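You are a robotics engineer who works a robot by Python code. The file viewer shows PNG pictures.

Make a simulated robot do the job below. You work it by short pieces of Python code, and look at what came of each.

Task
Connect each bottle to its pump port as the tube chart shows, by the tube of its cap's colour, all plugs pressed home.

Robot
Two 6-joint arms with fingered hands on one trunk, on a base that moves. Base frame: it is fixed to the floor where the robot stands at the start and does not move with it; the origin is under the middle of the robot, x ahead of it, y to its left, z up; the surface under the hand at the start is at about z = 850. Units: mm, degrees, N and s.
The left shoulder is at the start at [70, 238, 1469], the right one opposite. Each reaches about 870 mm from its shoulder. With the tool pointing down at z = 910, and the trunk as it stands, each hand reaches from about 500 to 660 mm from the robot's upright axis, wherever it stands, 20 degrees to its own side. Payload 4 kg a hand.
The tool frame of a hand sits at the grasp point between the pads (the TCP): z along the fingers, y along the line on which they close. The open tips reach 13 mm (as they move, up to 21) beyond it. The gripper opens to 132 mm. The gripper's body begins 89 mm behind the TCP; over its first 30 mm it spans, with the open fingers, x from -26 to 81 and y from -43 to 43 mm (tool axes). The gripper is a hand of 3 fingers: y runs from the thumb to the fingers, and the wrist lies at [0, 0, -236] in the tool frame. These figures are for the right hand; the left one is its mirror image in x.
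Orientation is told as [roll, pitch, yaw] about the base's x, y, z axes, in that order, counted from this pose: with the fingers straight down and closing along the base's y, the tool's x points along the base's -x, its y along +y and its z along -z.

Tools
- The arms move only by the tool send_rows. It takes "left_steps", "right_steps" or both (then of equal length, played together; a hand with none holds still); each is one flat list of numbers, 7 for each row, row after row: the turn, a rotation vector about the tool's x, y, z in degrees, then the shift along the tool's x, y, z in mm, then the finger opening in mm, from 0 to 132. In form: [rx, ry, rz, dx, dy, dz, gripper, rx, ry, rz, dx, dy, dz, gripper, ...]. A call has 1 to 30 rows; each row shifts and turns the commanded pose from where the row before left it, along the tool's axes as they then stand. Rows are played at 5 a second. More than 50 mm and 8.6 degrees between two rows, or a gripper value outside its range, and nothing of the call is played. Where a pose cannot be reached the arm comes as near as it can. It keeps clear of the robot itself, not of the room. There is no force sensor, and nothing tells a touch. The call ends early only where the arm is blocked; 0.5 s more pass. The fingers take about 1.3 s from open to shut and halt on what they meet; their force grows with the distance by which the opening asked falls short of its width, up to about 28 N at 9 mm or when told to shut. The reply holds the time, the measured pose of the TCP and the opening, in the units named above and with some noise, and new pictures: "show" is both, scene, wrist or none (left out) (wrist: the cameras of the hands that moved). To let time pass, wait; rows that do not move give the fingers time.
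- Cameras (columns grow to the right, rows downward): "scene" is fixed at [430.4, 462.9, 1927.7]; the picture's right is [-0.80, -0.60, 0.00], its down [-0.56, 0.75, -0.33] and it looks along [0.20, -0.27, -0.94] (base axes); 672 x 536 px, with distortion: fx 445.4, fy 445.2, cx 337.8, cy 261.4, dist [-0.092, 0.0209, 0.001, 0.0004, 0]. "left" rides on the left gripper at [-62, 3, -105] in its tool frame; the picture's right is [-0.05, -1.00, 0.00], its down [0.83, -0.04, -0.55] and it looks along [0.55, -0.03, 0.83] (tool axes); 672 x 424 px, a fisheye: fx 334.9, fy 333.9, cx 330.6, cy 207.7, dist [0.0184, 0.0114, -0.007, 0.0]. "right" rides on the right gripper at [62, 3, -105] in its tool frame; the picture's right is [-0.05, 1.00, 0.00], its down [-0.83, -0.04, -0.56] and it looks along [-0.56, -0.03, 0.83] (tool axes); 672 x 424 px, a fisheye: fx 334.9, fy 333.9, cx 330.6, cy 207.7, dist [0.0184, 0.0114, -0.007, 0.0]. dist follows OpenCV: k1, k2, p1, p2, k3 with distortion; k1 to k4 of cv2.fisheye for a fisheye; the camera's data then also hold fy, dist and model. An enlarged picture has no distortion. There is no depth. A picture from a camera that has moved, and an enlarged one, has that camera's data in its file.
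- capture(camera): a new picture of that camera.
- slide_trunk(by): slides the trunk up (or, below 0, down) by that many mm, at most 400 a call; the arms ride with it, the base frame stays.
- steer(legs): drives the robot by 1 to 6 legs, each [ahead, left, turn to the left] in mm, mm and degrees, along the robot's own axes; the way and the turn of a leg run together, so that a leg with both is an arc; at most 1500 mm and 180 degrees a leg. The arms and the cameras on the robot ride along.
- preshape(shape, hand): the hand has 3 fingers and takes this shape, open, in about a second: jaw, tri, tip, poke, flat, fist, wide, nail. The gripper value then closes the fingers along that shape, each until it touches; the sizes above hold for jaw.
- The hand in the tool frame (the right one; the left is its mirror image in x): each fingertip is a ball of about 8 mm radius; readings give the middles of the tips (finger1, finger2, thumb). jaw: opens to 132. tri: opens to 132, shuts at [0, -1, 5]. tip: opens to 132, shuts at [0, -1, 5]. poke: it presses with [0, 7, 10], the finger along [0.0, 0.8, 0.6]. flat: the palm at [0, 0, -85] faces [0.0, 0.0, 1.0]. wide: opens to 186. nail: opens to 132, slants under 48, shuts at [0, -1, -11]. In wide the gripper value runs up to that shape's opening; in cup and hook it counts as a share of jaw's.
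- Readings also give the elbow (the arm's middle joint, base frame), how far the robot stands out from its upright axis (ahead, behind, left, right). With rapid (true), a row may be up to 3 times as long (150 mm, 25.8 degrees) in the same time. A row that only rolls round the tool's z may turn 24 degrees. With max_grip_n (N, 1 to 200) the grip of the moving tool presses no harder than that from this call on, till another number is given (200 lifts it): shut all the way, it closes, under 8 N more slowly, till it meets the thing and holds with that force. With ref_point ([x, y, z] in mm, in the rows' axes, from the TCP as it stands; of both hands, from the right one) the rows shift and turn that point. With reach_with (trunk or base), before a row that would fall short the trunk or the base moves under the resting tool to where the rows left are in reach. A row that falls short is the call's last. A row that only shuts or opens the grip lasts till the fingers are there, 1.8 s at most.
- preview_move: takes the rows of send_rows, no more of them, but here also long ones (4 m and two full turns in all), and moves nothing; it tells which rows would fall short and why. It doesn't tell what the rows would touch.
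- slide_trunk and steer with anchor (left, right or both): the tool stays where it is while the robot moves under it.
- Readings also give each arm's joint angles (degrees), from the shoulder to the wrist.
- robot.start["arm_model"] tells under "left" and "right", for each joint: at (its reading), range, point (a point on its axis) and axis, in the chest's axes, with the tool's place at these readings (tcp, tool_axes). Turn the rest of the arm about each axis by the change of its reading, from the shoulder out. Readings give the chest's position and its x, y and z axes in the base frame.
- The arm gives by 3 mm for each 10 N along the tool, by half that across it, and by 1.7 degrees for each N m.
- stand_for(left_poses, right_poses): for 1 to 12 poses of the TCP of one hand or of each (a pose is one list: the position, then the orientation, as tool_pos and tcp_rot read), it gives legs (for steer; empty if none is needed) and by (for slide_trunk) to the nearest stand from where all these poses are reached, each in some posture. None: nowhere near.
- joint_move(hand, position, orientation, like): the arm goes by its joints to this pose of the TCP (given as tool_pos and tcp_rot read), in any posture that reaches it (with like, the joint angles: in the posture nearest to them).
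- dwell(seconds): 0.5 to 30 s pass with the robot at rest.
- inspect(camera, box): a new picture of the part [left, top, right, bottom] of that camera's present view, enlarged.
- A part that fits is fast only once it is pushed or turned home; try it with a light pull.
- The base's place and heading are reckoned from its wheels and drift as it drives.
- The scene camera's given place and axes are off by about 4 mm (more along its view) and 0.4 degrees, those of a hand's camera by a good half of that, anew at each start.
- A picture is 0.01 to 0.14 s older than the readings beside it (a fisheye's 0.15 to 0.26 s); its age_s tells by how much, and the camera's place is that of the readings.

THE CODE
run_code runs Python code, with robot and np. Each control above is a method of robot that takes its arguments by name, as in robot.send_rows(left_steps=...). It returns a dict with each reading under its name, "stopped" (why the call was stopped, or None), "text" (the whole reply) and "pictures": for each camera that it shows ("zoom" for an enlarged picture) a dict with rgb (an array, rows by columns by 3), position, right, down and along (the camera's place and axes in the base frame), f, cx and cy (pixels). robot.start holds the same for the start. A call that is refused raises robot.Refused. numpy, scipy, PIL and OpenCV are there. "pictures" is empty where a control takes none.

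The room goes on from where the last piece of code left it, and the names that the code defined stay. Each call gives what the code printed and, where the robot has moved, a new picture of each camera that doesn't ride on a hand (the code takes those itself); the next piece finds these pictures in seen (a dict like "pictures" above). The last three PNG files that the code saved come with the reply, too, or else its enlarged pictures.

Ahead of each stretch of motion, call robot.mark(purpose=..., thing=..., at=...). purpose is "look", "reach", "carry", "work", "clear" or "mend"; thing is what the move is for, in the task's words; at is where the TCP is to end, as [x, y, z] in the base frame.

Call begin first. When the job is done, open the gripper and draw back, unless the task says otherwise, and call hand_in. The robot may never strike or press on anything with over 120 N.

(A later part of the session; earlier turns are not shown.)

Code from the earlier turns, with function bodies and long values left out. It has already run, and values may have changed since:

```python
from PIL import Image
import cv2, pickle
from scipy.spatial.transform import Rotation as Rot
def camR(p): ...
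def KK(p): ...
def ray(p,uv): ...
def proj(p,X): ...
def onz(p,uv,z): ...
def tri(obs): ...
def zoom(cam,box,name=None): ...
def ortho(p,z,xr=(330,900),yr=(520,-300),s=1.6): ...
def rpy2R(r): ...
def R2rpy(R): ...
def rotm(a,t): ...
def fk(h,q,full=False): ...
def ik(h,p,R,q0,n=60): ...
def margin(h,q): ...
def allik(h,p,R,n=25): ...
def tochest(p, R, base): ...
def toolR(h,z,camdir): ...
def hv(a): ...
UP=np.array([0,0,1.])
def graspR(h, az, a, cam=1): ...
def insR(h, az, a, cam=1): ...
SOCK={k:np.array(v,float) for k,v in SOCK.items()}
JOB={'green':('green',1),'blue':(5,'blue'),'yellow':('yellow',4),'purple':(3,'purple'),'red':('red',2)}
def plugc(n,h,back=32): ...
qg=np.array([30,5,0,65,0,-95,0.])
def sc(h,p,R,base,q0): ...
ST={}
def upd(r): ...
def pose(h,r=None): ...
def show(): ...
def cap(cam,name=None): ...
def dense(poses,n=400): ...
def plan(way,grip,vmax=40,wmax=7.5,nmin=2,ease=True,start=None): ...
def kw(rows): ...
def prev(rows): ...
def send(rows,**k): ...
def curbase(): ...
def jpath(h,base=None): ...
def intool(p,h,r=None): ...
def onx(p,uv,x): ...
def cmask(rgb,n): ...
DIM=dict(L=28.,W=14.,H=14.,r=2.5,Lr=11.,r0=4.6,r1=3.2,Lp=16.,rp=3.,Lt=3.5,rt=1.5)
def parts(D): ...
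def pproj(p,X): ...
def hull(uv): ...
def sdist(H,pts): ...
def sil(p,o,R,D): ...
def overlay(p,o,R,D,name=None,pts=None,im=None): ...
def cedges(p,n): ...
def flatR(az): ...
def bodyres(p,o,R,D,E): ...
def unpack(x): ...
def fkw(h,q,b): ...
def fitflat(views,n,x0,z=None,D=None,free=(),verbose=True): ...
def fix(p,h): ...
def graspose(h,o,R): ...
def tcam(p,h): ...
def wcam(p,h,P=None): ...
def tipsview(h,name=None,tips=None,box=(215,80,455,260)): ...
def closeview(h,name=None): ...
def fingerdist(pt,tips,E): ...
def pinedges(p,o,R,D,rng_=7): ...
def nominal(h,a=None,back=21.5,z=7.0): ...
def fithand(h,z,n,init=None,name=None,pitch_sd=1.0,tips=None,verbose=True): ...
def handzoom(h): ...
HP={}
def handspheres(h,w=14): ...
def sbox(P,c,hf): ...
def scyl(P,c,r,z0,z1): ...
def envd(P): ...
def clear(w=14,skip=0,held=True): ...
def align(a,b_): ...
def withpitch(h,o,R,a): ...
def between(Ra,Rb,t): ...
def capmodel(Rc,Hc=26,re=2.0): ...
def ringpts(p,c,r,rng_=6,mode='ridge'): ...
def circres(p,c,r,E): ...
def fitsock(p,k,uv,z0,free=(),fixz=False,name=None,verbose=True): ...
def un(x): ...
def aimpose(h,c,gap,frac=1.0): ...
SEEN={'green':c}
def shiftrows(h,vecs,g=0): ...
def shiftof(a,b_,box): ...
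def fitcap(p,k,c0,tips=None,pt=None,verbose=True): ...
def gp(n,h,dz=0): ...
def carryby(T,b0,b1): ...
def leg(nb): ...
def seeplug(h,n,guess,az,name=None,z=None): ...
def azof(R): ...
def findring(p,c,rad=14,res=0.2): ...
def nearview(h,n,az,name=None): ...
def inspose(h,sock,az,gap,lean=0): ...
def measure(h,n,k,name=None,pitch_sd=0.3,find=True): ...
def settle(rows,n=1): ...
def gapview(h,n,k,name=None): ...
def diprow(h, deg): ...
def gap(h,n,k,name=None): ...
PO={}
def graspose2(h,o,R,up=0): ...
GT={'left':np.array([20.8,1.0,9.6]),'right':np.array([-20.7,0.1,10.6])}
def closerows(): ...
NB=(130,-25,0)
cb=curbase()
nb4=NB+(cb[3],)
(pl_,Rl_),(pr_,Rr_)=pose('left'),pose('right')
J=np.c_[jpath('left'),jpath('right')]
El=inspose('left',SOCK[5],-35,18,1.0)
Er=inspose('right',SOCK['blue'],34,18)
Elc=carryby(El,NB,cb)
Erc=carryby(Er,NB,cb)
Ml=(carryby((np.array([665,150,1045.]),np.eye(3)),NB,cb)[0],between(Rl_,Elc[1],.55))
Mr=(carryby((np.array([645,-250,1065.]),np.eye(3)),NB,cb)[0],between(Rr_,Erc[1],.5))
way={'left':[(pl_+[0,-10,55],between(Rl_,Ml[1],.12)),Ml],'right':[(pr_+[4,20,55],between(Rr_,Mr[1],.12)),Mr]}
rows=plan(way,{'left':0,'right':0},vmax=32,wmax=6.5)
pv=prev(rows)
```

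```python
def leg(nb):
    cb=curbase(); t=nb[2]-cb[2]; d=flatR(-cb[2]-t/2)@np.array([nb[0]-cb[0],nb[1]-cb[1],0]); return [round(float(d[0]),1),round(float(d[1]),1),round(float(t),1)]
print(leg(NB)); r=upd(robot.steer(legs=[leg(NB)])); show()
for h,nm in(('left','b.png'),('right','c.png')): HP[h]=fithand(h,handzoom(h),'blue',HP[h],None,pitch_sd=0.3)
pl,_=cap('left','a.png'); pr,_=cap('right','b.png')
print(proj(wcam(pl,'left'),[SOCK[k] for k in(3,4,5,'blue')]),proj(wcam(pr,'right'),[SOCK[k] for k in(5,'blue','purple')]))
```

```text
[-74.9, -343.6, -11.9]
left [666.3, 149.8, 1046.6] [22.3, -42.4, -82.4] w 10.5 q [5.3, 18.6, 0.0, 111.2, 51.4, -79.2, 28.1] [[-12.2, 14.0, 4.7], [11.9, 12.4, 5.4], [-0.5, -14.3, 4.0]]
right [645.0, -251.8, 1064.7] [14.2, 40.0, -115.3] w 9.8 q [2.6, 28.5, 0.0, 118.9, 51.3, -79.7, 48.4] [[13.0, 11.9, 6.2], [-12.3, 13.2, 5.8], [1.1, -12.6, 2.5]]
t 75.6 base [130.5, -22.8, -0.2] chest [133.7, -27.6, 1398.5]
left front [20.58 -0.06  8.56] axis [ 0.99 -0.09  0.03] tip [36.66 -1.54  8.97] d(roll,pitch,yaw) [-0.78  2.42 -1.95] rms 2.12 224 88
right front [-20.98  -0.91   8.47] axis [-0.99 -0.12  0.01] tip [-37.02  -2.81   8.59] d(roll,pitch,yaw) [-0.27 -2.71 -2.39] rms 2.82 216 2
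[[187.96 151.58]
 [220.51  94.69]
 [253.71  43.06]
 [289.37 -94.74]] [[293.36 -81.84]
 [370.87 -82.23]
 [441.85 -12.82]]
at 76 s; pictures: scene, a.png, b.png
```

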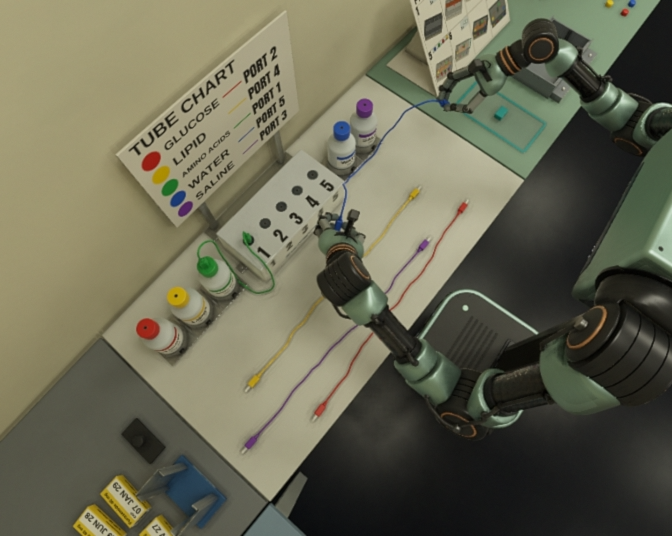

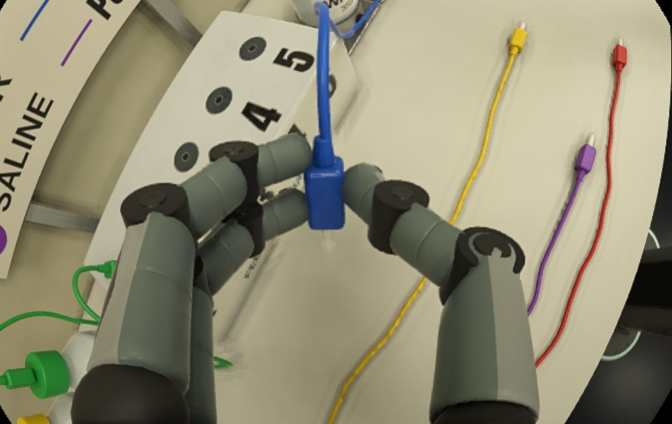

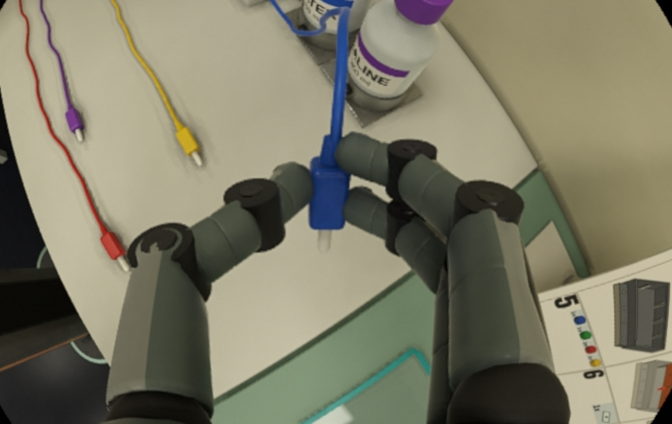

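```python
zp=zoom('left',[175,15,295,135]); w=wcam(zp,'left')
g=findring(w,SOCK[5]); c5=fitsock(w,5,pproj(w,g[None])[0],940,fixz=True); off=c5-SOCK[5]; print(off)
SEEN[5]=SOCK[5]+off*0.7; SEEN['blue']=SOCK['blue']+off*0.7
El=inspose('left',SEEN[5],-35,16,1.5); Er=inspose('right',SEEN['blue'],34,16,0.5)
print('dips',[np.degrees(np.arcsin(-E[1][2,2])).round(1) for E in(El,Er)])
(pl_,Rl_),(pr_,Rr_)=pose('left'),pose('right')
way={'left':[(np.array([770,80,1022.]),between(Rl_,El[1],.65)),El],'right':[(np.array([755,-140,1085.]),between(Rr_,Er[1],.65)),Er]}
rows=plan(way,{'left':0,'right':0},vmax=30,wmax=6.5); r2=plan({'left':[(El[0]-UP*42,El[1])],'right':[(Er[0]-UP*42,Er[1])]},{'left':0,'right':0},start={'left':El,'right':Er})
pv=prev({h:np.vstack([rows[h],r2[h]]) for h in rows}); rows=plan(way,{'left':0,'right':0},vmax=30,wmax=6.5); clear(); print(np.c_[jpath('left'),jpath('right')][::2])
```

```text
5 [829.99  39.42 940.  ] {} rms 0.68 60 60
[-2.01  6.02  0.  ]
dips [np.float64(2.9), np.float64(0.9)]
13 rows: every row is in reach
left fingertips at the last pose, as now bent (base frame): [[836.0, 48.0, 964.0], [836.0, 50.0, 940.0], [820.0, 27.0, 950.0]]
right fingertips at the last pose, as now bent (base frame): [[828.0, -86.0, 1040.0], [830.0, -89.0, 1016.0], [814.0, -69.0, 1025.0]]
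left {'pump': (16, 11)}
right {'blue': (16, 11), 'purple': (38, 11)}
hands apart 94
[[  5.  18. 111.  51. -79.  28.   0.   2.  29. 118.  52. -79.  48.   0.]
 [  5.  15. 108.  52. -74.  27.   0.   3.  25. 117.  51. -75.  47.   0.]
 [  6.  10. 101.  54. -63.  24.   0.   4.  15. 113.  48. -67.  43.   0.]
 [  8.   5.  91.  60. -51.  17.   0.   6.   6. 106.  49. -56.  36.   0.]
 [ 11.   0.  79.  72. -41.   4.   0.   8.  -1.  95.  56. -44.  24.   0.]
 [ 16.  -4.  63.  94. -34. -18.   0.  12.  -6.  81.  74. -34.   2.   0.]]
at 76 s; pictures: scene, 216_zoom.png
```

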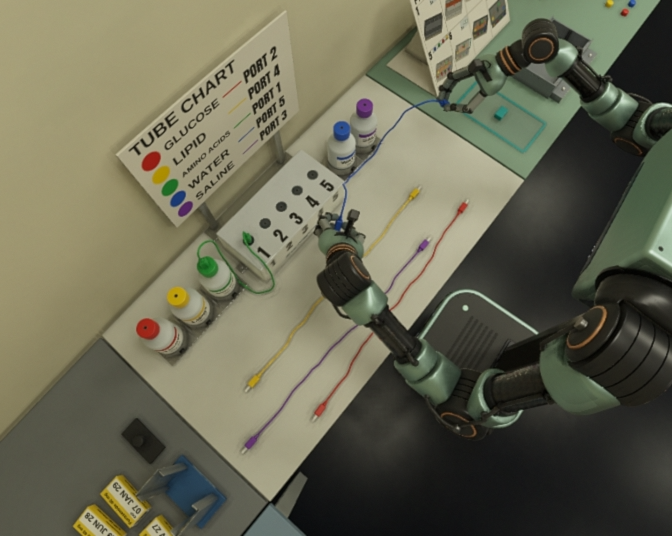

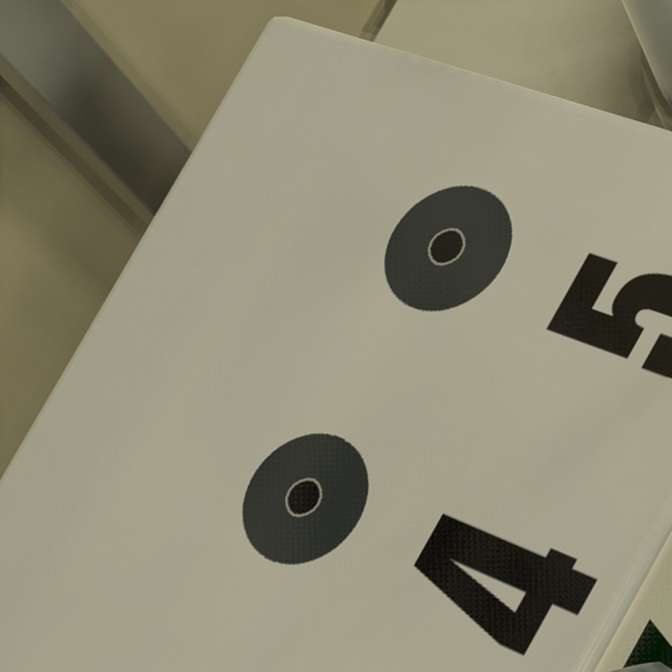

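```python
way={'left':[(np.array([745,85,1028.]),between(Rl_,El[1],.6)),El],'right':[(np.array([730,-130,1088.]),between(Rr_,Er[1],.6)),Er]}
rows=plan(way,{'left':0,'right':0},vmax=30,wmax=6.5); clear()
r=send(settle(rows)); show()
c5=measure('left','blue',5,'a.png'); cb_=measure('right','blue','blue','b.png'); zoom('scene',[270,90,410,230],'c.png');
```

```text
left {'pump': (16, 11)}
right {'blue': (16, 11), 'purple': (38, 11)}
hands apart 94
left [823.9, 40.8, 993.9] [61.4, -84.0, -96.2] w 10.5 q [17.5, -4.0, 0.0, 60.0, 100.2, -33.5, -23.8] [[-12.2, 14.0, 4.7], [11.4, 14.4, 5.2], [-0.2, -12.9, 3.8]]
right [817.5, -79.2, 1070.0] [82.5, 83.3, -63.9] w 9.8 q [13.1, -7.5, 0.0, 78.2, 78.9, -32.2, -2.9] [[13.0, 11.9, 6.2], [-12.3, 13.2, 5.8], [1.1, -12.6, 2.5]]
t 79.2 base [130.5, -22.8, -0.2] chest [135.3, -25.6, 1397.9]
5 [828.99  42.01 941.28] {} rms 0.89 60 60
left tip-hole [ 1.43 -3.79 15.64] axis [-0.04 -0.   -1.  ] front in tool [20.53  0.03  8.32] [ 0.99 -0.11  0.02] hand dip 2.9
blue [ 822.8   -72.08 1014.88] {} rms 0.88 151 33
right tip-hole [ 1.74 -3.58 17.66] axis [-0.03 -0.01 -1.  ] front in tool [-21.17  -1.34   8.64] [-0.99 -0.13 -0.01] hand dip 0.9
at 79 s; pictures: scene, a.png, b.png, c.png
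```

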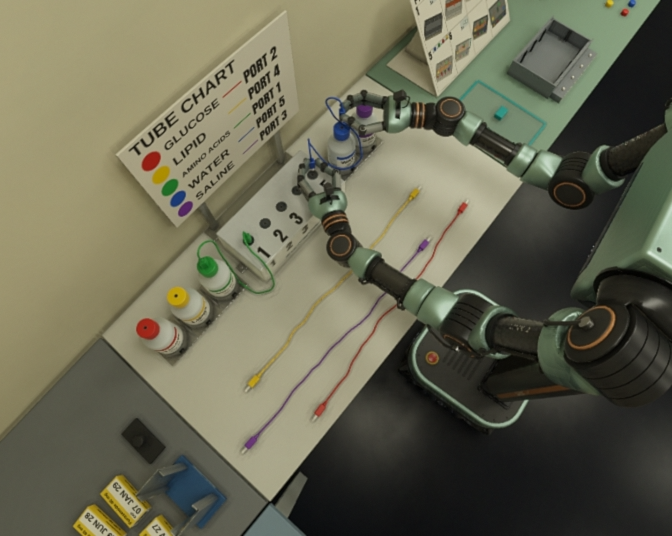

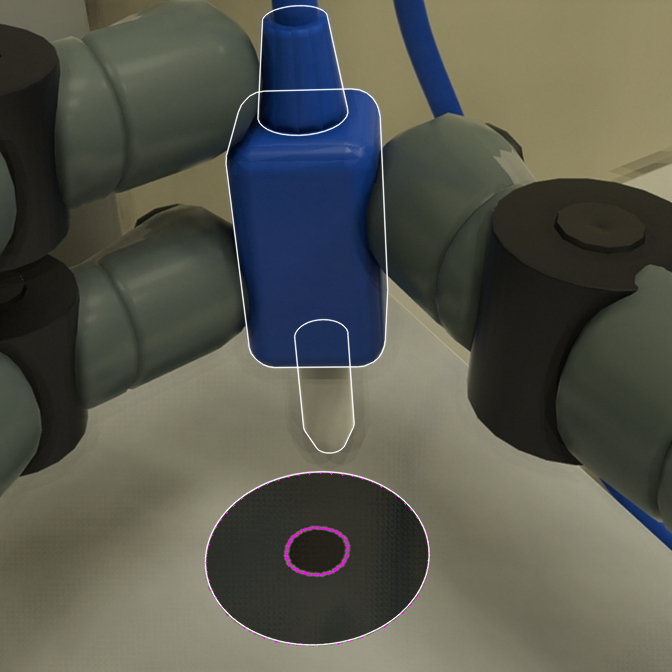

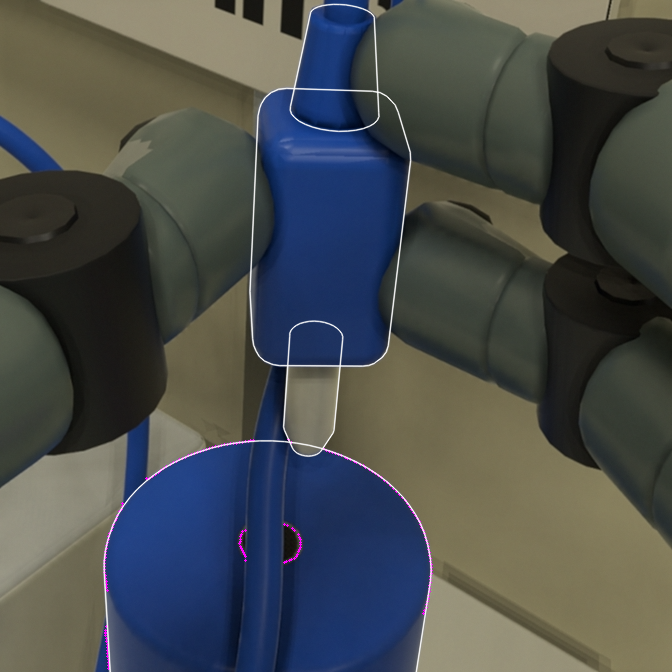

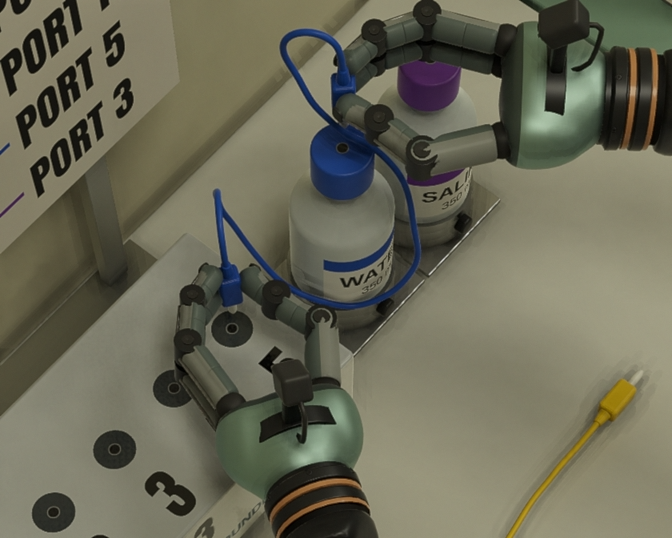

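```python
pr_,Rr_=pose('right'); T=aimpose('right',cb_,12,0.6); Ry=flatR(8)@Rr_
way={'right':[(np.array([778,-68,1085.]),Ry),(np.array([772,-30,1080.]),Ry),(np.array([808,-35,1068.]),Ry),T]}
rows=plan(way,{'right':0},vmax=18,wmax=5); prev(rows); n=len(rows['right']); Pl,Rl=pose('left')
plan.last['left']=(np.tile(Pl,(n+1,1)),Rot.from_matrix(np.tile(Rl,(n+1,1,1)))); clear()
```

```text
13 rows: right hand would fall short: row 6, 7 (row 6: the arm would meet the robot's body; short by 7.0 mm and 0.0 degrees; another posture of the arm reaches the last pose; with reach_with the robot looks for a place from which the rows are in reach)
right fingertips at the last pose, as now bent (base frame): [[825.0, -83.0, 1076.0], [827.0, -86.0, 1053.0], [811.0, -65.0, 1062.0]]
right {'blue': (12, 12), 'purple': (35, 13)}
left {'pump': (17, 0)}
hands apart 53
at 79 s; pictures: scene
```

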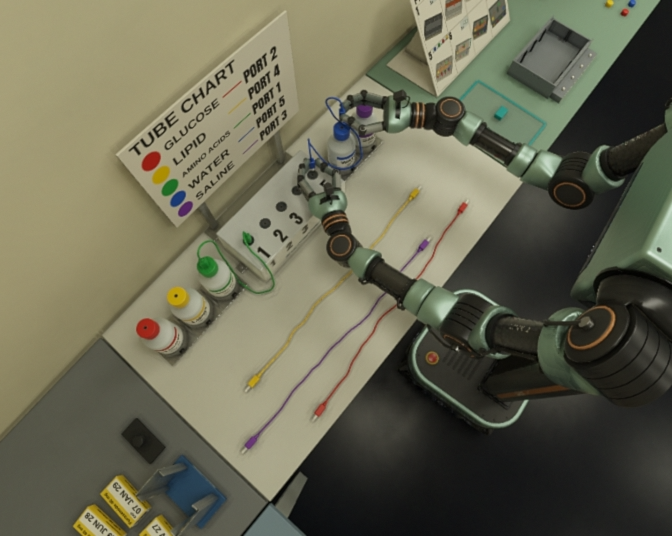

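```python
Ry=flatR(18)@Rr_
way={'right':[(np.array([782,-64,1085.]),flatR(10)@Rr_),(np.array([778,-32,1080.]),Ry),(np.array([810,-38,1068.]),Ry),T]}
rows=plan(way,{'right':0},vmax=18,wmax=5); pv=prev(rows); n=len(rows['right'])
plan.last['left']=(np.tile(Pl,(n+1,1)),Rot.from_matrix(np.tile(Rl,(n+1,1,1)))); clear()
assert 'every row' in pv['text']
robot.mark(purpose='mend',thing='blue tube lying across the water cap',at=list(T[0].round()))
r=send({'right':rows['right'][:n*2//3]}); cap('right','a.png'); zoom('scene',[270,90,410,230],'c.png'); show()
```

```text
17 rows: every row is in reach
right fingertips at the last pose, as now bent (base frame): [[825.0, -83.0, 1077.0], [827.0, -86.0, 1053.0], [811.0, -65.0, 1062.0]]
right {'blue': (9, 14), 'purple': (34, 14)}
left {'pump': (17, 0)}
hands apart 57
left [823.8, 40.9, 994.2] [61.4, -84.0, -96.1] w 10.8 q [17.4, -4.0, 0.0, 60.3, 100.0, -33.5, -23.5] [[-12.2, 14.0, 4.7], [11.4, 14.4, 5.2], [-0.2, -12.9, 3.8]]
right [824.2, -46.9, 1061.3] [82.1, 83.0, -48.7] w 9.8 q [23.1, -4.7, 0.0, 63.3, 87.9, -47.1, -11.1] [[13.0, 11.9, 6.2], [-12.3, 13.2, 5.8], [1.1, -12.6, 2.5]]
t 82.1 base [130.5, -22.8, -0.2] chest [135.8, -25.6, 1397.9]
at 82 s; pictures: scene, a.png, c.png
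```

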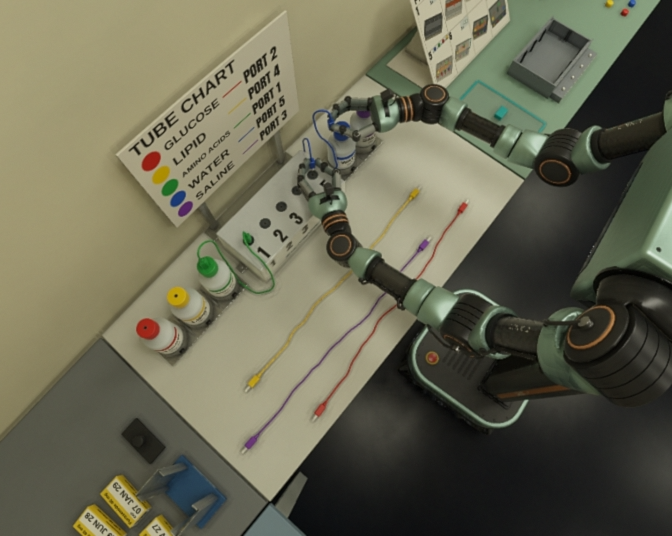

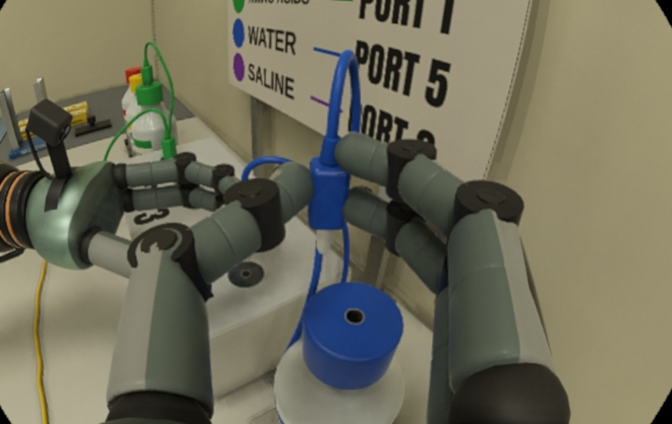

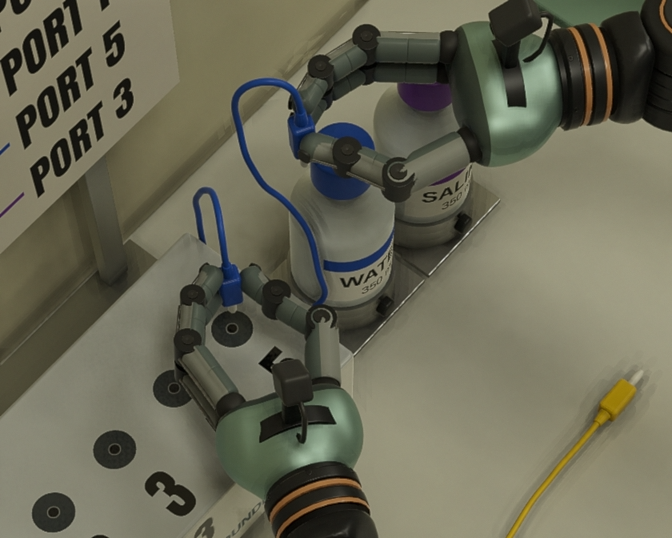

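```python
robot.mark(purpose='carry',thing='blue tube plugs over port 5 and the water cap',at=list(T[0].round()))
Tl=aimpose('left',c5,3.5,0.2); Tr=(T[0]-UP*6,T[1])
rows=plan({'left':[Tl],'right':[Tr]},{'left':0,'right':0},vmax=12,wmax=4.5); clear()
r=send(settle(rows,2)); show()
c5=measure('left','blue',5,'a.png'); cb_=measure('right','blue','blue','b.png'); cap('left','c.png');
```

```text
left {'pump': (5, 5)}
right {'blue': (6, 4), 'purple': (30, 5)}
hands apart 66
left [822.1, 45.3, 980.1] [64.9, -83.8, -99.6] w 10.8 q [18.0, -3.5, 0.0, 56.9, 104.7, -34.4, -29.0] [[-12.2, 14.0, 4.7], [11.4, 14.4, 5.2], [-0.2, -12.9, 3.8]]
right [814.1, -75.2, 1059.6] [92.0, 83.2, -54.6] w 9.8 q [12.8, -7.8, 0.0, 75.9, 85.0, -31.8, -9.8] [[13.0, 11.9, 6.2], [-12.3, 13.2, 5.8], [1.1, -12.6, 2.5]]
t 83.5 base [130.5, -22.8, -0.2] chest [135.5, -25.5, 1397.9]
5 [829.31  42.61 939.37] {} rms 0.91 55 50
left tip-hole [-0.02 -0.05  3.55] axis [-0.02  0.   -1.  ] front in tool [20.75 -0.02  8.73] [ 0.99 -0.11  0.03] hand dip 2.6
blue [ 822.    -72.19 1014.52] {} rms 1.08 128 48
right tip-hole [-0.88  0.54  7.97] axis [-0.02 -0.   -1.  ] front in tool [-20.97  -1.4    8.03] [-0.99 -0.13 -0.02] hand dip -0.2
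at 84 s; pictures: scene, a.png, b.png, c.png
```

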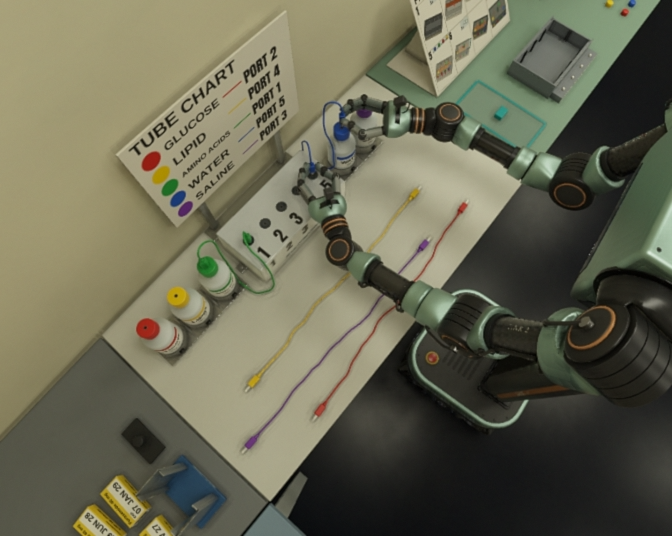

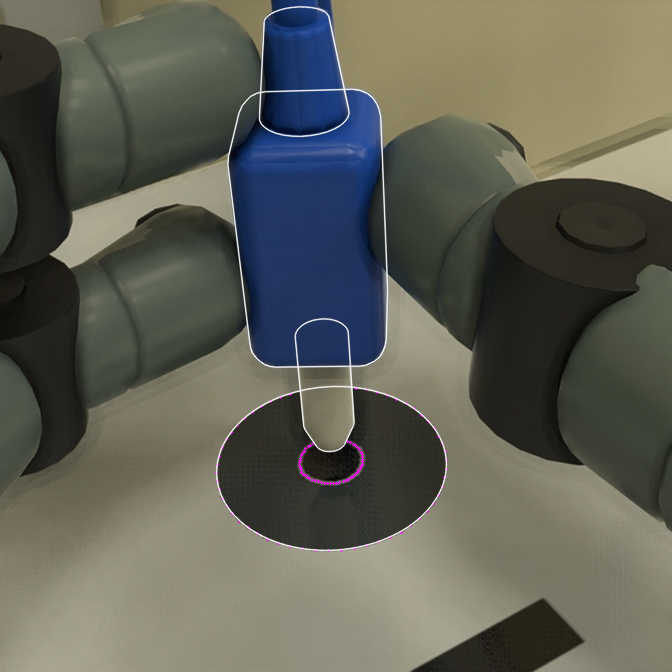

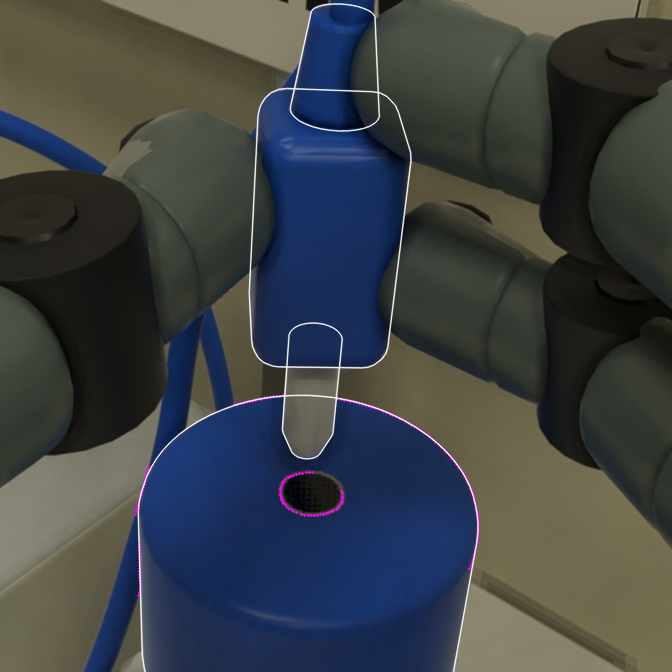

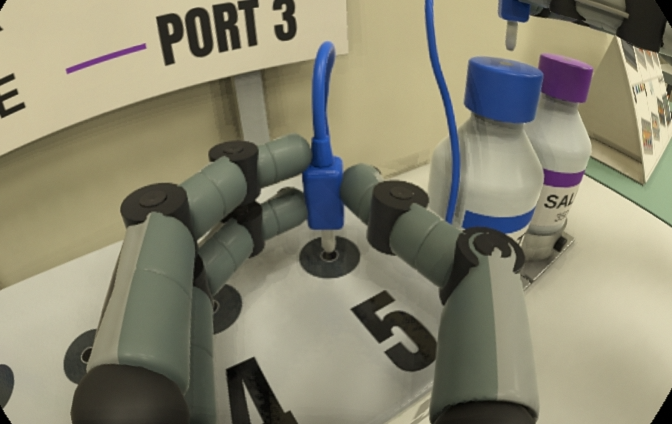

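```python
def tiphole(h,k):
    P,Rt=pose(h); o,R=HP[h]; return P+Rt@(o+R[:,0]*DIM['Lp'])-SEEN[k]
def startrows(h,k,depth=9):
    d=tiphole(h,k); a=max(d[2]-1.5,0); rest=(d[2]-a+depth)/2
    return shiftrows(h,[[-d[0],-d[1],-a],[0,0,-rest],[0,0,-rest]])
robot.mark(purpose='work',thing='press the blue plugs home in port 5 and the water bottle',at=[822,45,960])
CMD={h:pose(h)[0][2]-tiphole(h,k)[2]-9 for h,k in(('left',5),('right','blue'))}
r=send(settle({'left':startrows('left',5),'right':startrows('right','blue')})); show(); print(CMD)
zoom('left',[245,135,417,307],'a.png'); zoom('right',[245,135,417,307],'b.png');
```

```text
left [822.3, 44.7, 970.6] [66.8, -83.8, -101.6] w 11.6 q [19.4, -3.3, 0.0, 52.6, 109.2, -35.4, -34.1] [[-12.2, 14.0, 4.7], [12.3, 13.2, 5.7], [-0.9, -12.8, 3.4]]
right [815.1, -76.9, 1044.5] [94.1, 83.1, -52.5] w 9.8 q [13.6, -7.4, 0.0, 72.0, 90.8, -31.7, -15.9] [[13.0, 11.9, 6.2], [-12.3, 13.2, 5.8], [1.1, -12.6, 2.5]]
t 84.8 base [130.5, -22.8, -0.2] chest [132.5, -24.5, 1397.4]
{'left': np.float64(967.5471953251077), 'right': np.float64(1042.6253182910696)}
at 85 s; pictures: scene, a.png, b.png
```

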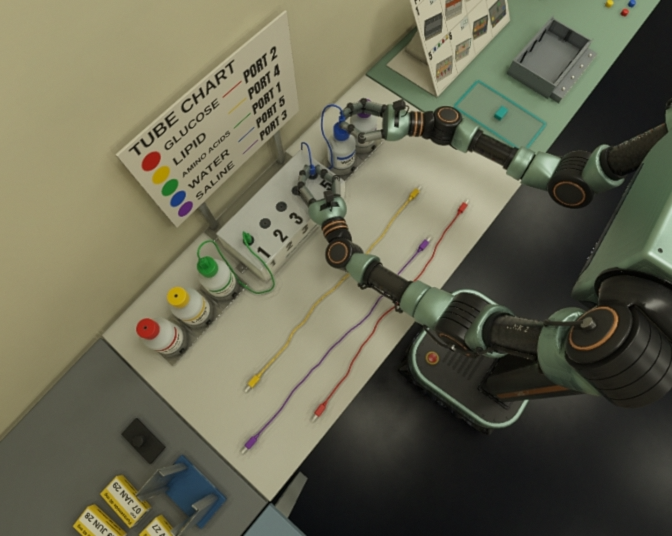

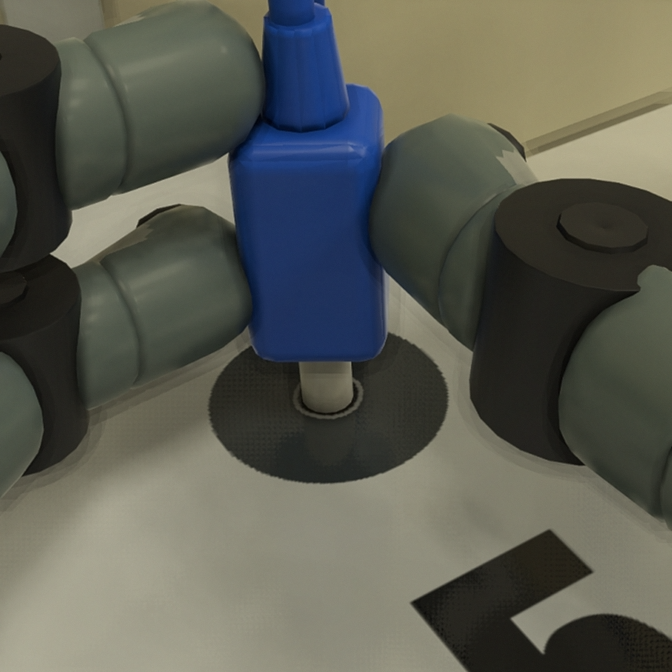

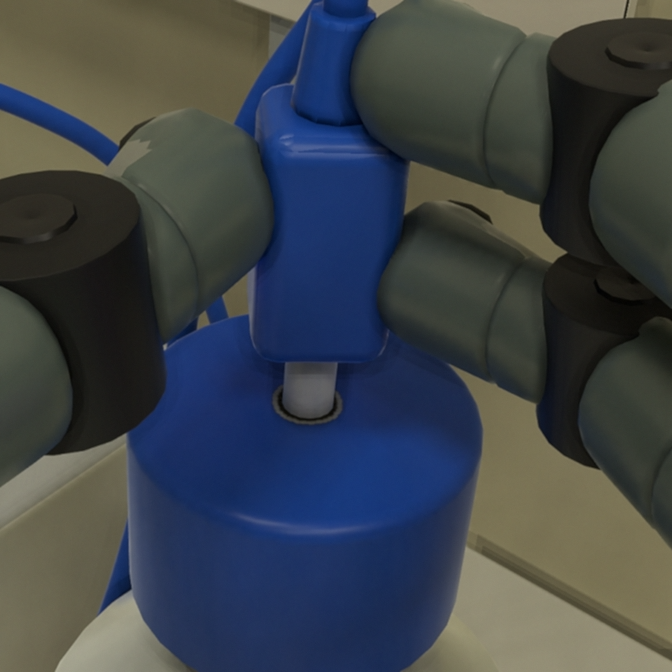

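```python
def pressrows(h,total=16.5,back=9.0,dip=0.0):
    rows=shiftrows(h,[[0,0,-total/4]]*4+[[0,0,0]]*2+[[0,0,back/2]]*2); rows[:4,1]=diprow(h,dip/4); return rows
Z=np.zeros((6,7))
rows={'left':np.vstack([pressrows('left',dip=1.0),Z]),'right':np.vstack([Z,pressrows('right',dip=0.6)])}
r=send(settle(rows),max_grip_n=15); show()
g=gap('left','blue',5,'a.png')
def capgap(h,n,name=None):
    z=zoom(h,[245,135,417,307]); P,Rt=pose(h); w=wcam(z,h); o,R=HP[h]; pt=tcam(z,h)
    # plug shift along its axis from the rear outline, cap from its lower outline
    im=z['rgb'].copy(); t=np.linspace(0,2*np.pi,120); F=P+Rt@o
    overlay(w,F,Rt@R,DIM,im=im)
    for dz,col in((0,(255,255,0)),(-2,(255,0,255))):
        H=pproj(w,F+[0,0,dz-0.6]+20.4*np.c_[np.cos(t),np.sin(t),0*t]); cv2.polylines(im,[np.round(H*8).astype(np.int32)],True,col,1,cv2.LINE_AA,3)
    if name: Image.fromarray(np.hstack([z['rgb'][:,100:560],im[:,100:560]])).save(name)
    print(h,'front z',F[2].round(1),'cap z',SEEN[n][2].round(1))
capgap('right','blue','b.png')
```

```text
left [823.1, 44.1, 960.8] [56.4, -83.6, -91.3] w 11.6 q [20.0, -3.3, 0.0, 50.9, 108.9, -35.2, -34.2] [[-12.2, 12.2, 4.9], [12.3, 13.2, 5.7], [-0.9, -12.8, 3.4]]
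right [815.3, -76.6, 1034.5] [86.6, 82.8, -59.9] w 10.4 q [13.8, -7.2, 0.0, 70.8, 90.8, -31.8, -16.5] [[12.3, 12.0, 4.5], [-12.3, 13.2, 5.8], [1.1, -12.6, 2.5]]
t 88.1 base [130.4, -22.8, -0.1] chest [134.6, -25.4, 1396.9]
left gap [ 0.28  0.13 -0.22] front in tool [20.84 -0.17  8.62] 26
right front z 1013.5 cap z 1014.5
at 88 s; pictures: scene, a.png, b.png
```

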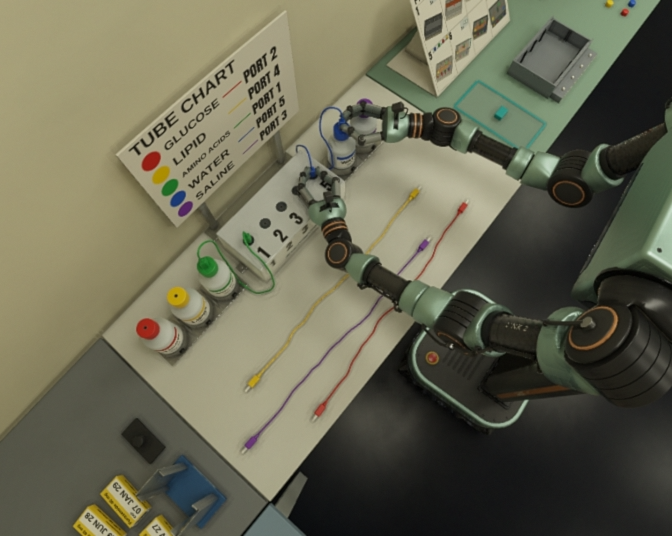

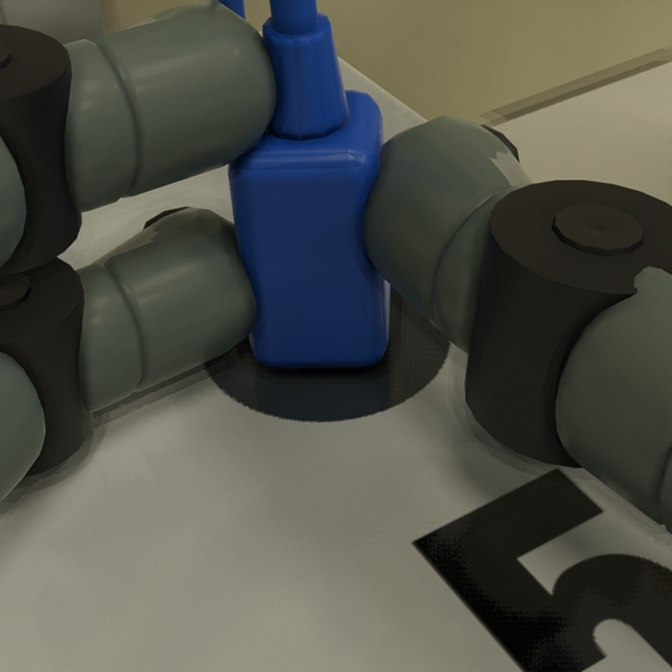

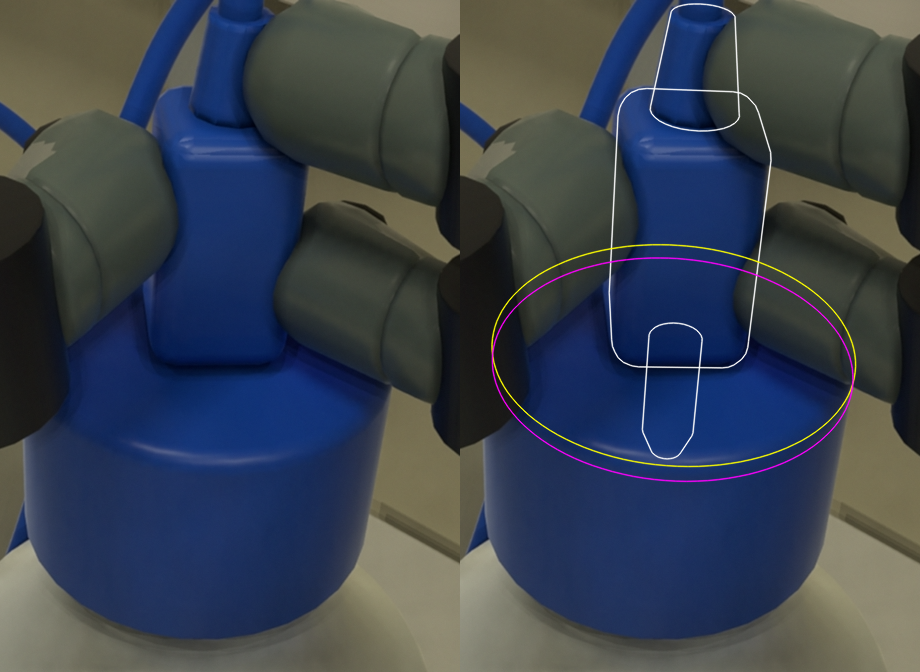

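```python
r=send(settle({h:shiftrows(h,[[0,0,3.5]]) for h in('left','right')},2)); show()
g=gap('left','blue',5,'a.png'); capgap('right','blue','b.png')
def sc2(h,p,R,bb,q0):
    m,q=sc(h,p,R,bb,q0); return min(m,(q[1]+9+max(0,q[0]-20)*0.3)*2),q
def search(n,azs,grid,pick=True,ins=True,top=6):
    best=[]
    for bb in grid:
        m=[]
        for h,s,az in zip(('left','right'),JOB[n],azs):
            if pick: m+=[sc2(h,*gp(n,h,dz),bb,qg)[0] for dz in(0,55)]
            if ins:
                mm,q=sc2(h,SOCK[s]+[0,0,15]-8*hv(az),insR(h,az,2,-1),bb,np.array([15,0,0,70,90,-25,0.])); m.append(min(mm,abs(q[5])*1.0))
        best.append((round(min(m)),bb,np.round(m)))
    for x_ in sorted(best,key=lambda t:-t[0])[:top]: print(x_)
grid=[(bx,by,hd,1398) for bx in(90,120,150) for by in (180,220,260,300) for hd in (0,8,16)]
search('red',(-10,30),grid)
```

```text
left [823.3, 45.4, 961.5] [54.3, -83.5, -89.3] w 9.6 q [19.3, -3.3, 0.0, 52.5, 107.4, -34.9, -32.5] [[-12.6, 11.1, 5.0], [12.3, 13.2, 5.7], [0.1, -13.7, 3.3]]
right [815.4, -76.4, 1035.0] [84.7, 83.0, -61.7] w 10.5 q [13.4, -7.4, 0.0, 71.9, 89.4, -31.7, -15.2] [[12.3, 11.1, 3.7], [-12.0, 11.7, 4.9], [1.1, -12.6, 2.5]]
t 88.9 base [130.5, -22.8, -0.2] chest [137.1, -25.5, 1398.5]
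left gap [ 0.7   0.05 -0.45] front in tool [21.55 -0.49  9.17] 27
right front z 1013.9 cap z 1014.5
(3, (120, 180, 8, 1398), array([10.,  6., 18., 26., 22.,  3.]))
(3, (120, 220, 0, 1398), array([14.,  6., 20., 22., 15.,  3.]))
(0, (150, 180, 8, 1398), array([11.,  6., 27., 28., 19.,  0.]))
(-1, (120, 180, 0, 1398), array([16.,  6., 24., 19., 10., -1.]))
(-4, (150, 220, 0, 1398), array([14.,  6., 18., 24., 19., -4.]))
(-6, (90, 180, 8, 1398), array([ 9.,  7., -6., 24., 19.,  5.]))
at 89 s; pictures: scene, a.png, b.png
```

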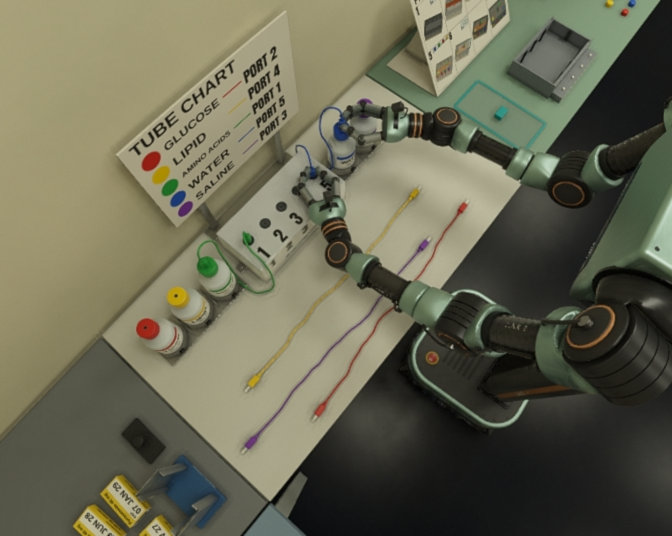

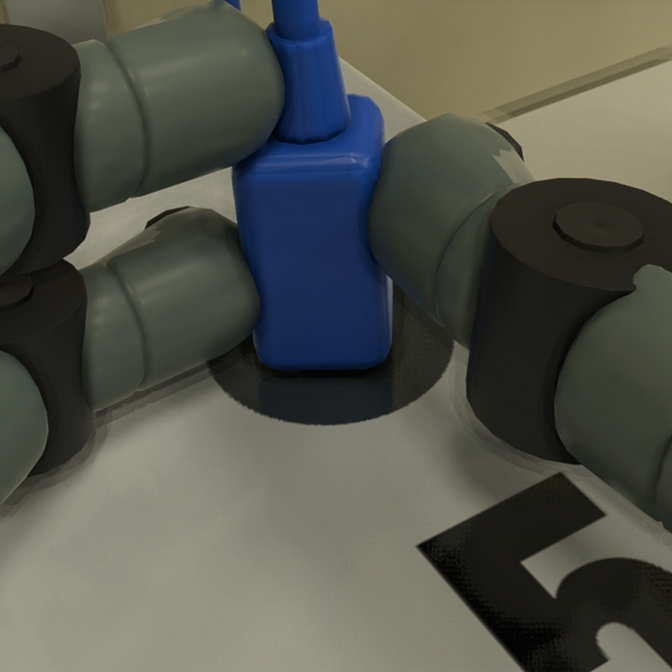

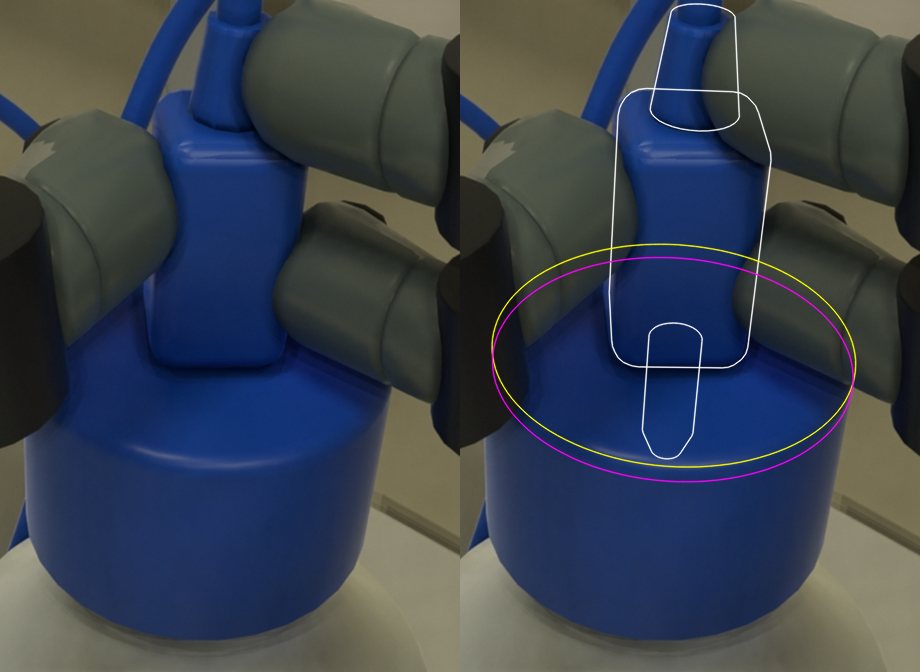

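```python
search('red',(-10,30),[(bx,by,0,1398) for bx in(20,50,80,110) for by in (100,140,180,220)],ins=False,top=8)
print()
search('red',(-22,22),[(bx,by,0,1398) for bx in(110,140,170) for by in (280,320,360,400)],pick=False)
```

```text
(8, (20, 140, 0, 1398), array([18.,  9., 17.,  8.]))
(7, (20, 100, 0, 1398), array([20., 11., 17.,  7.]))
(7, (20, 180, 0, 1398), array([17.,  7., 19.,  9.]))
(7, (20, 220, 0, 1398), array([16.,  7., 21., 12.]))
(7, (50, 140, 0, 1398), array([17.,  8., 16.,  7.]))
(6, (50, 100, 0, 1398), array([20., 11., 16.,  6.]))
(6, (50, 180, 0, 1398), array([16.,  6., 18.,  9.]))
(6, (50, 220, 0, 1398), array([15.,  6., 20., 12.]))

(23, (140, 400, 0, 1398), array([23., 27.]))
(23, (170, 400, 0, 1398), array([23., 28.]))
(19, (140, 360, 0, 1398), array([25., 19.]))
(19, (170, 360, 0, 1398), array([24., 19.]))
(18, (110, 360, 0, 1398), array([26., 18.]))
(17, (110, 400, 0, 1398), array([23., 17.]))
at 89 s; pictures: none, as the robot has not moved
```

```python
DONE=['green',1,'blue',5]
def retreat(n,NB,dz=60,w=32,via=None):
    cb=curbase(); way={}
    for h in('left','right'):
        T=carryby(gp(n,h,dz),NB,cb); p,R=pose(h); a=p-R[:,2]*55+[0,0,10]
        m=(a+T[0])/2; m[2]=max(a[2],990)-5 if via is None else via[h]; way[h]=[(a,R),(m,between(R,T[1],.55)),T]
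    rows=plan(way,{'left':w,'right':w},vmax=36,wmax=8)
    rows={h:np.vstack([np.r_[shiftrows(h,[[0,0,-2]])[0,:6],20],[0,0,0,0,0,0,w],rows[h]]) for h in rows}
    pv=prev(rows); clear(w,held=False,skip=1); print(np.c_[jpath('left'),jpath('right')][::3]); return rows,pv
NB=(90,170,0)
rows,pv=retreat('red',NB)
```

```text
23 rows: every row is in reach
left fingertips at the last pose, as now bent (base frame): [[525.0, 258.0, 917.0], [526.0, 282.0, 919.0], [500.0, 269.0, 919.0]]
right fingertips at the last pose, as now bent (base frame): [[532.0, -339.0, 918.0], [533.0, -363.0, 919.0], [509.0, -351.0, 920.0]]
left {'pump': (6, 1), 'plug 5': (11, 1)}
right {'blue': (5, 1), 'purple': (10, 1), 'plug blue': (0, 1)}
hands apart 82
[[  20.   -3.   50.  109.  -35.  -34.    0.   14.   -7.   70.   91.  -32.  -16.    0.]
 [   7.    1.   72.   99.  -35.  -19.    0.    3.   -3.   87.   85.  -34.   -5.    0.]
 [  -2.    9.   91.   78.  -40.    6.    0.   -4.    7.  104.   68.  -41.   17.    0.]
 [  -3.   16.  103.   57.  -56.   25.    0.   -2.   18.  113.   55.  -60.   33.    0.]
 [   2.   16.  108.   43.  -79.   28.    0.    4.   21.  115.   47.  -84.   33.    0.]
 [   3.   15.  111.   31.  -96.   22.    0.    5.   20.  115.   38. -100.   25.    0.]
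 [  -1.   13.  113.   19. -106.   13.    0.    1.   20.  114.   26. -106.   14.    0.]
 [  -5.   11.  114.    8. -110.    5.    0.   -4.   18.  112.   15. -108.    5.    0.]]
at 89 s; pictures: scene
```

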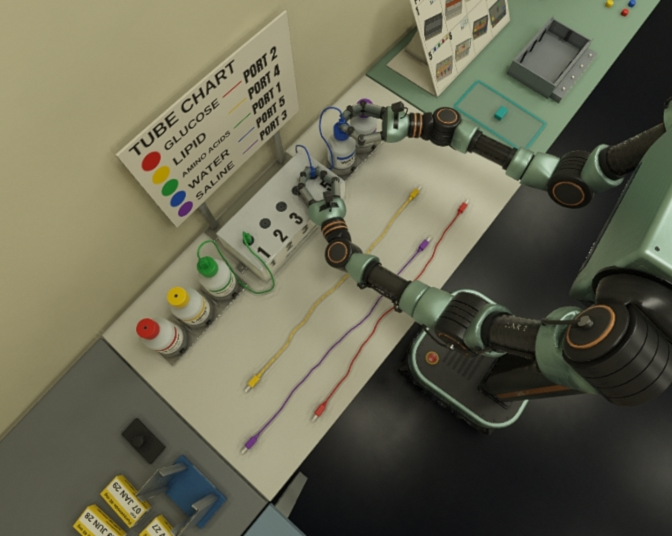

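```python
robot.mark(purpose='clear',thing='blue tube plugs',at=[513,270,924])
r=send(rows); show()
zoom('scene',[270,90,410,230],'c.png')
robot.mark(purpose='reach',thing='red tube plugs',at=list(gp('red','left')[0].round()))
r=upd(robot.steer(legs=[leg(NB)])); show()
for h,nm in(('left','a.png'),('right','b.png')):
    p,az=plugc('red',h,16); PO[h]=seeplug(h,'red',np.r_[p[:2],857.5],az,nm)
```

```text
left [514.8, 269.6, 922.8] [0.2, 3.6, -88.4] w 33.9 q [-4.9, 11.8, 0.0, 114.7, 8.6, -109.3, 5.7] [[-11.9, 23.3, 4.5], [12.0, 24.1, 4.8], [-0.6, -26.0, 3.7]]
right [521.4, -350.4, 923.5] [0.3, -3.7, -89.5] w 32.0 q [-3.7, 18.0, 0.0, 112.3, 15.0, -107.6, 5.2] [[11.9, 23.5, 4.7], [-11.9, 23.6, 4.9], [-0.4, -24.9, 4.2]]
t 95.1 base [130.5, -22.8, -0.2] chest [132.9, -25.4, 1398.8]
left [472.1, 465.7, 923.9] [0.2, 3.8, -88.1] w 33.9 q [-4.8, 11.3, 0.0, 114.7, 7.8, -109.6, 5.4] [[-11.9, 23.3, 4.5], [12.0, 24.1, 4.8], [-0.6, -26.0, 3.7]]
right [481.2, -153.8, 924.2] [0.2, -3.8, -89.3] w 32.0 q [-3.8, 18.0, 0.0, 112.4, 14.9, -107.6, 5.2] [[11.9, 23.5, 4.7], [-11.9, 23.6, 4.9], [-0.4, -24.9, 4.2]]
t 97.2 base [93.2, 168.5, 0.1] chest [91.6, 169.9, 1398.5]
red front [478.79 494.66 857.88] az 90.3 rms 0.53 [320] {}
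  in tool [24.28  7.41 67.81] [1.   0.03 0.07]
red front [ 480.17 -164.64  857.61] az -90.21 rms 0.58 [282] {}
  in tool [-6.39 -1.39 67.16] [-1.   -0.02  0.07]
at 97 s; pictures: scene, c.png, a.png, b.png
```

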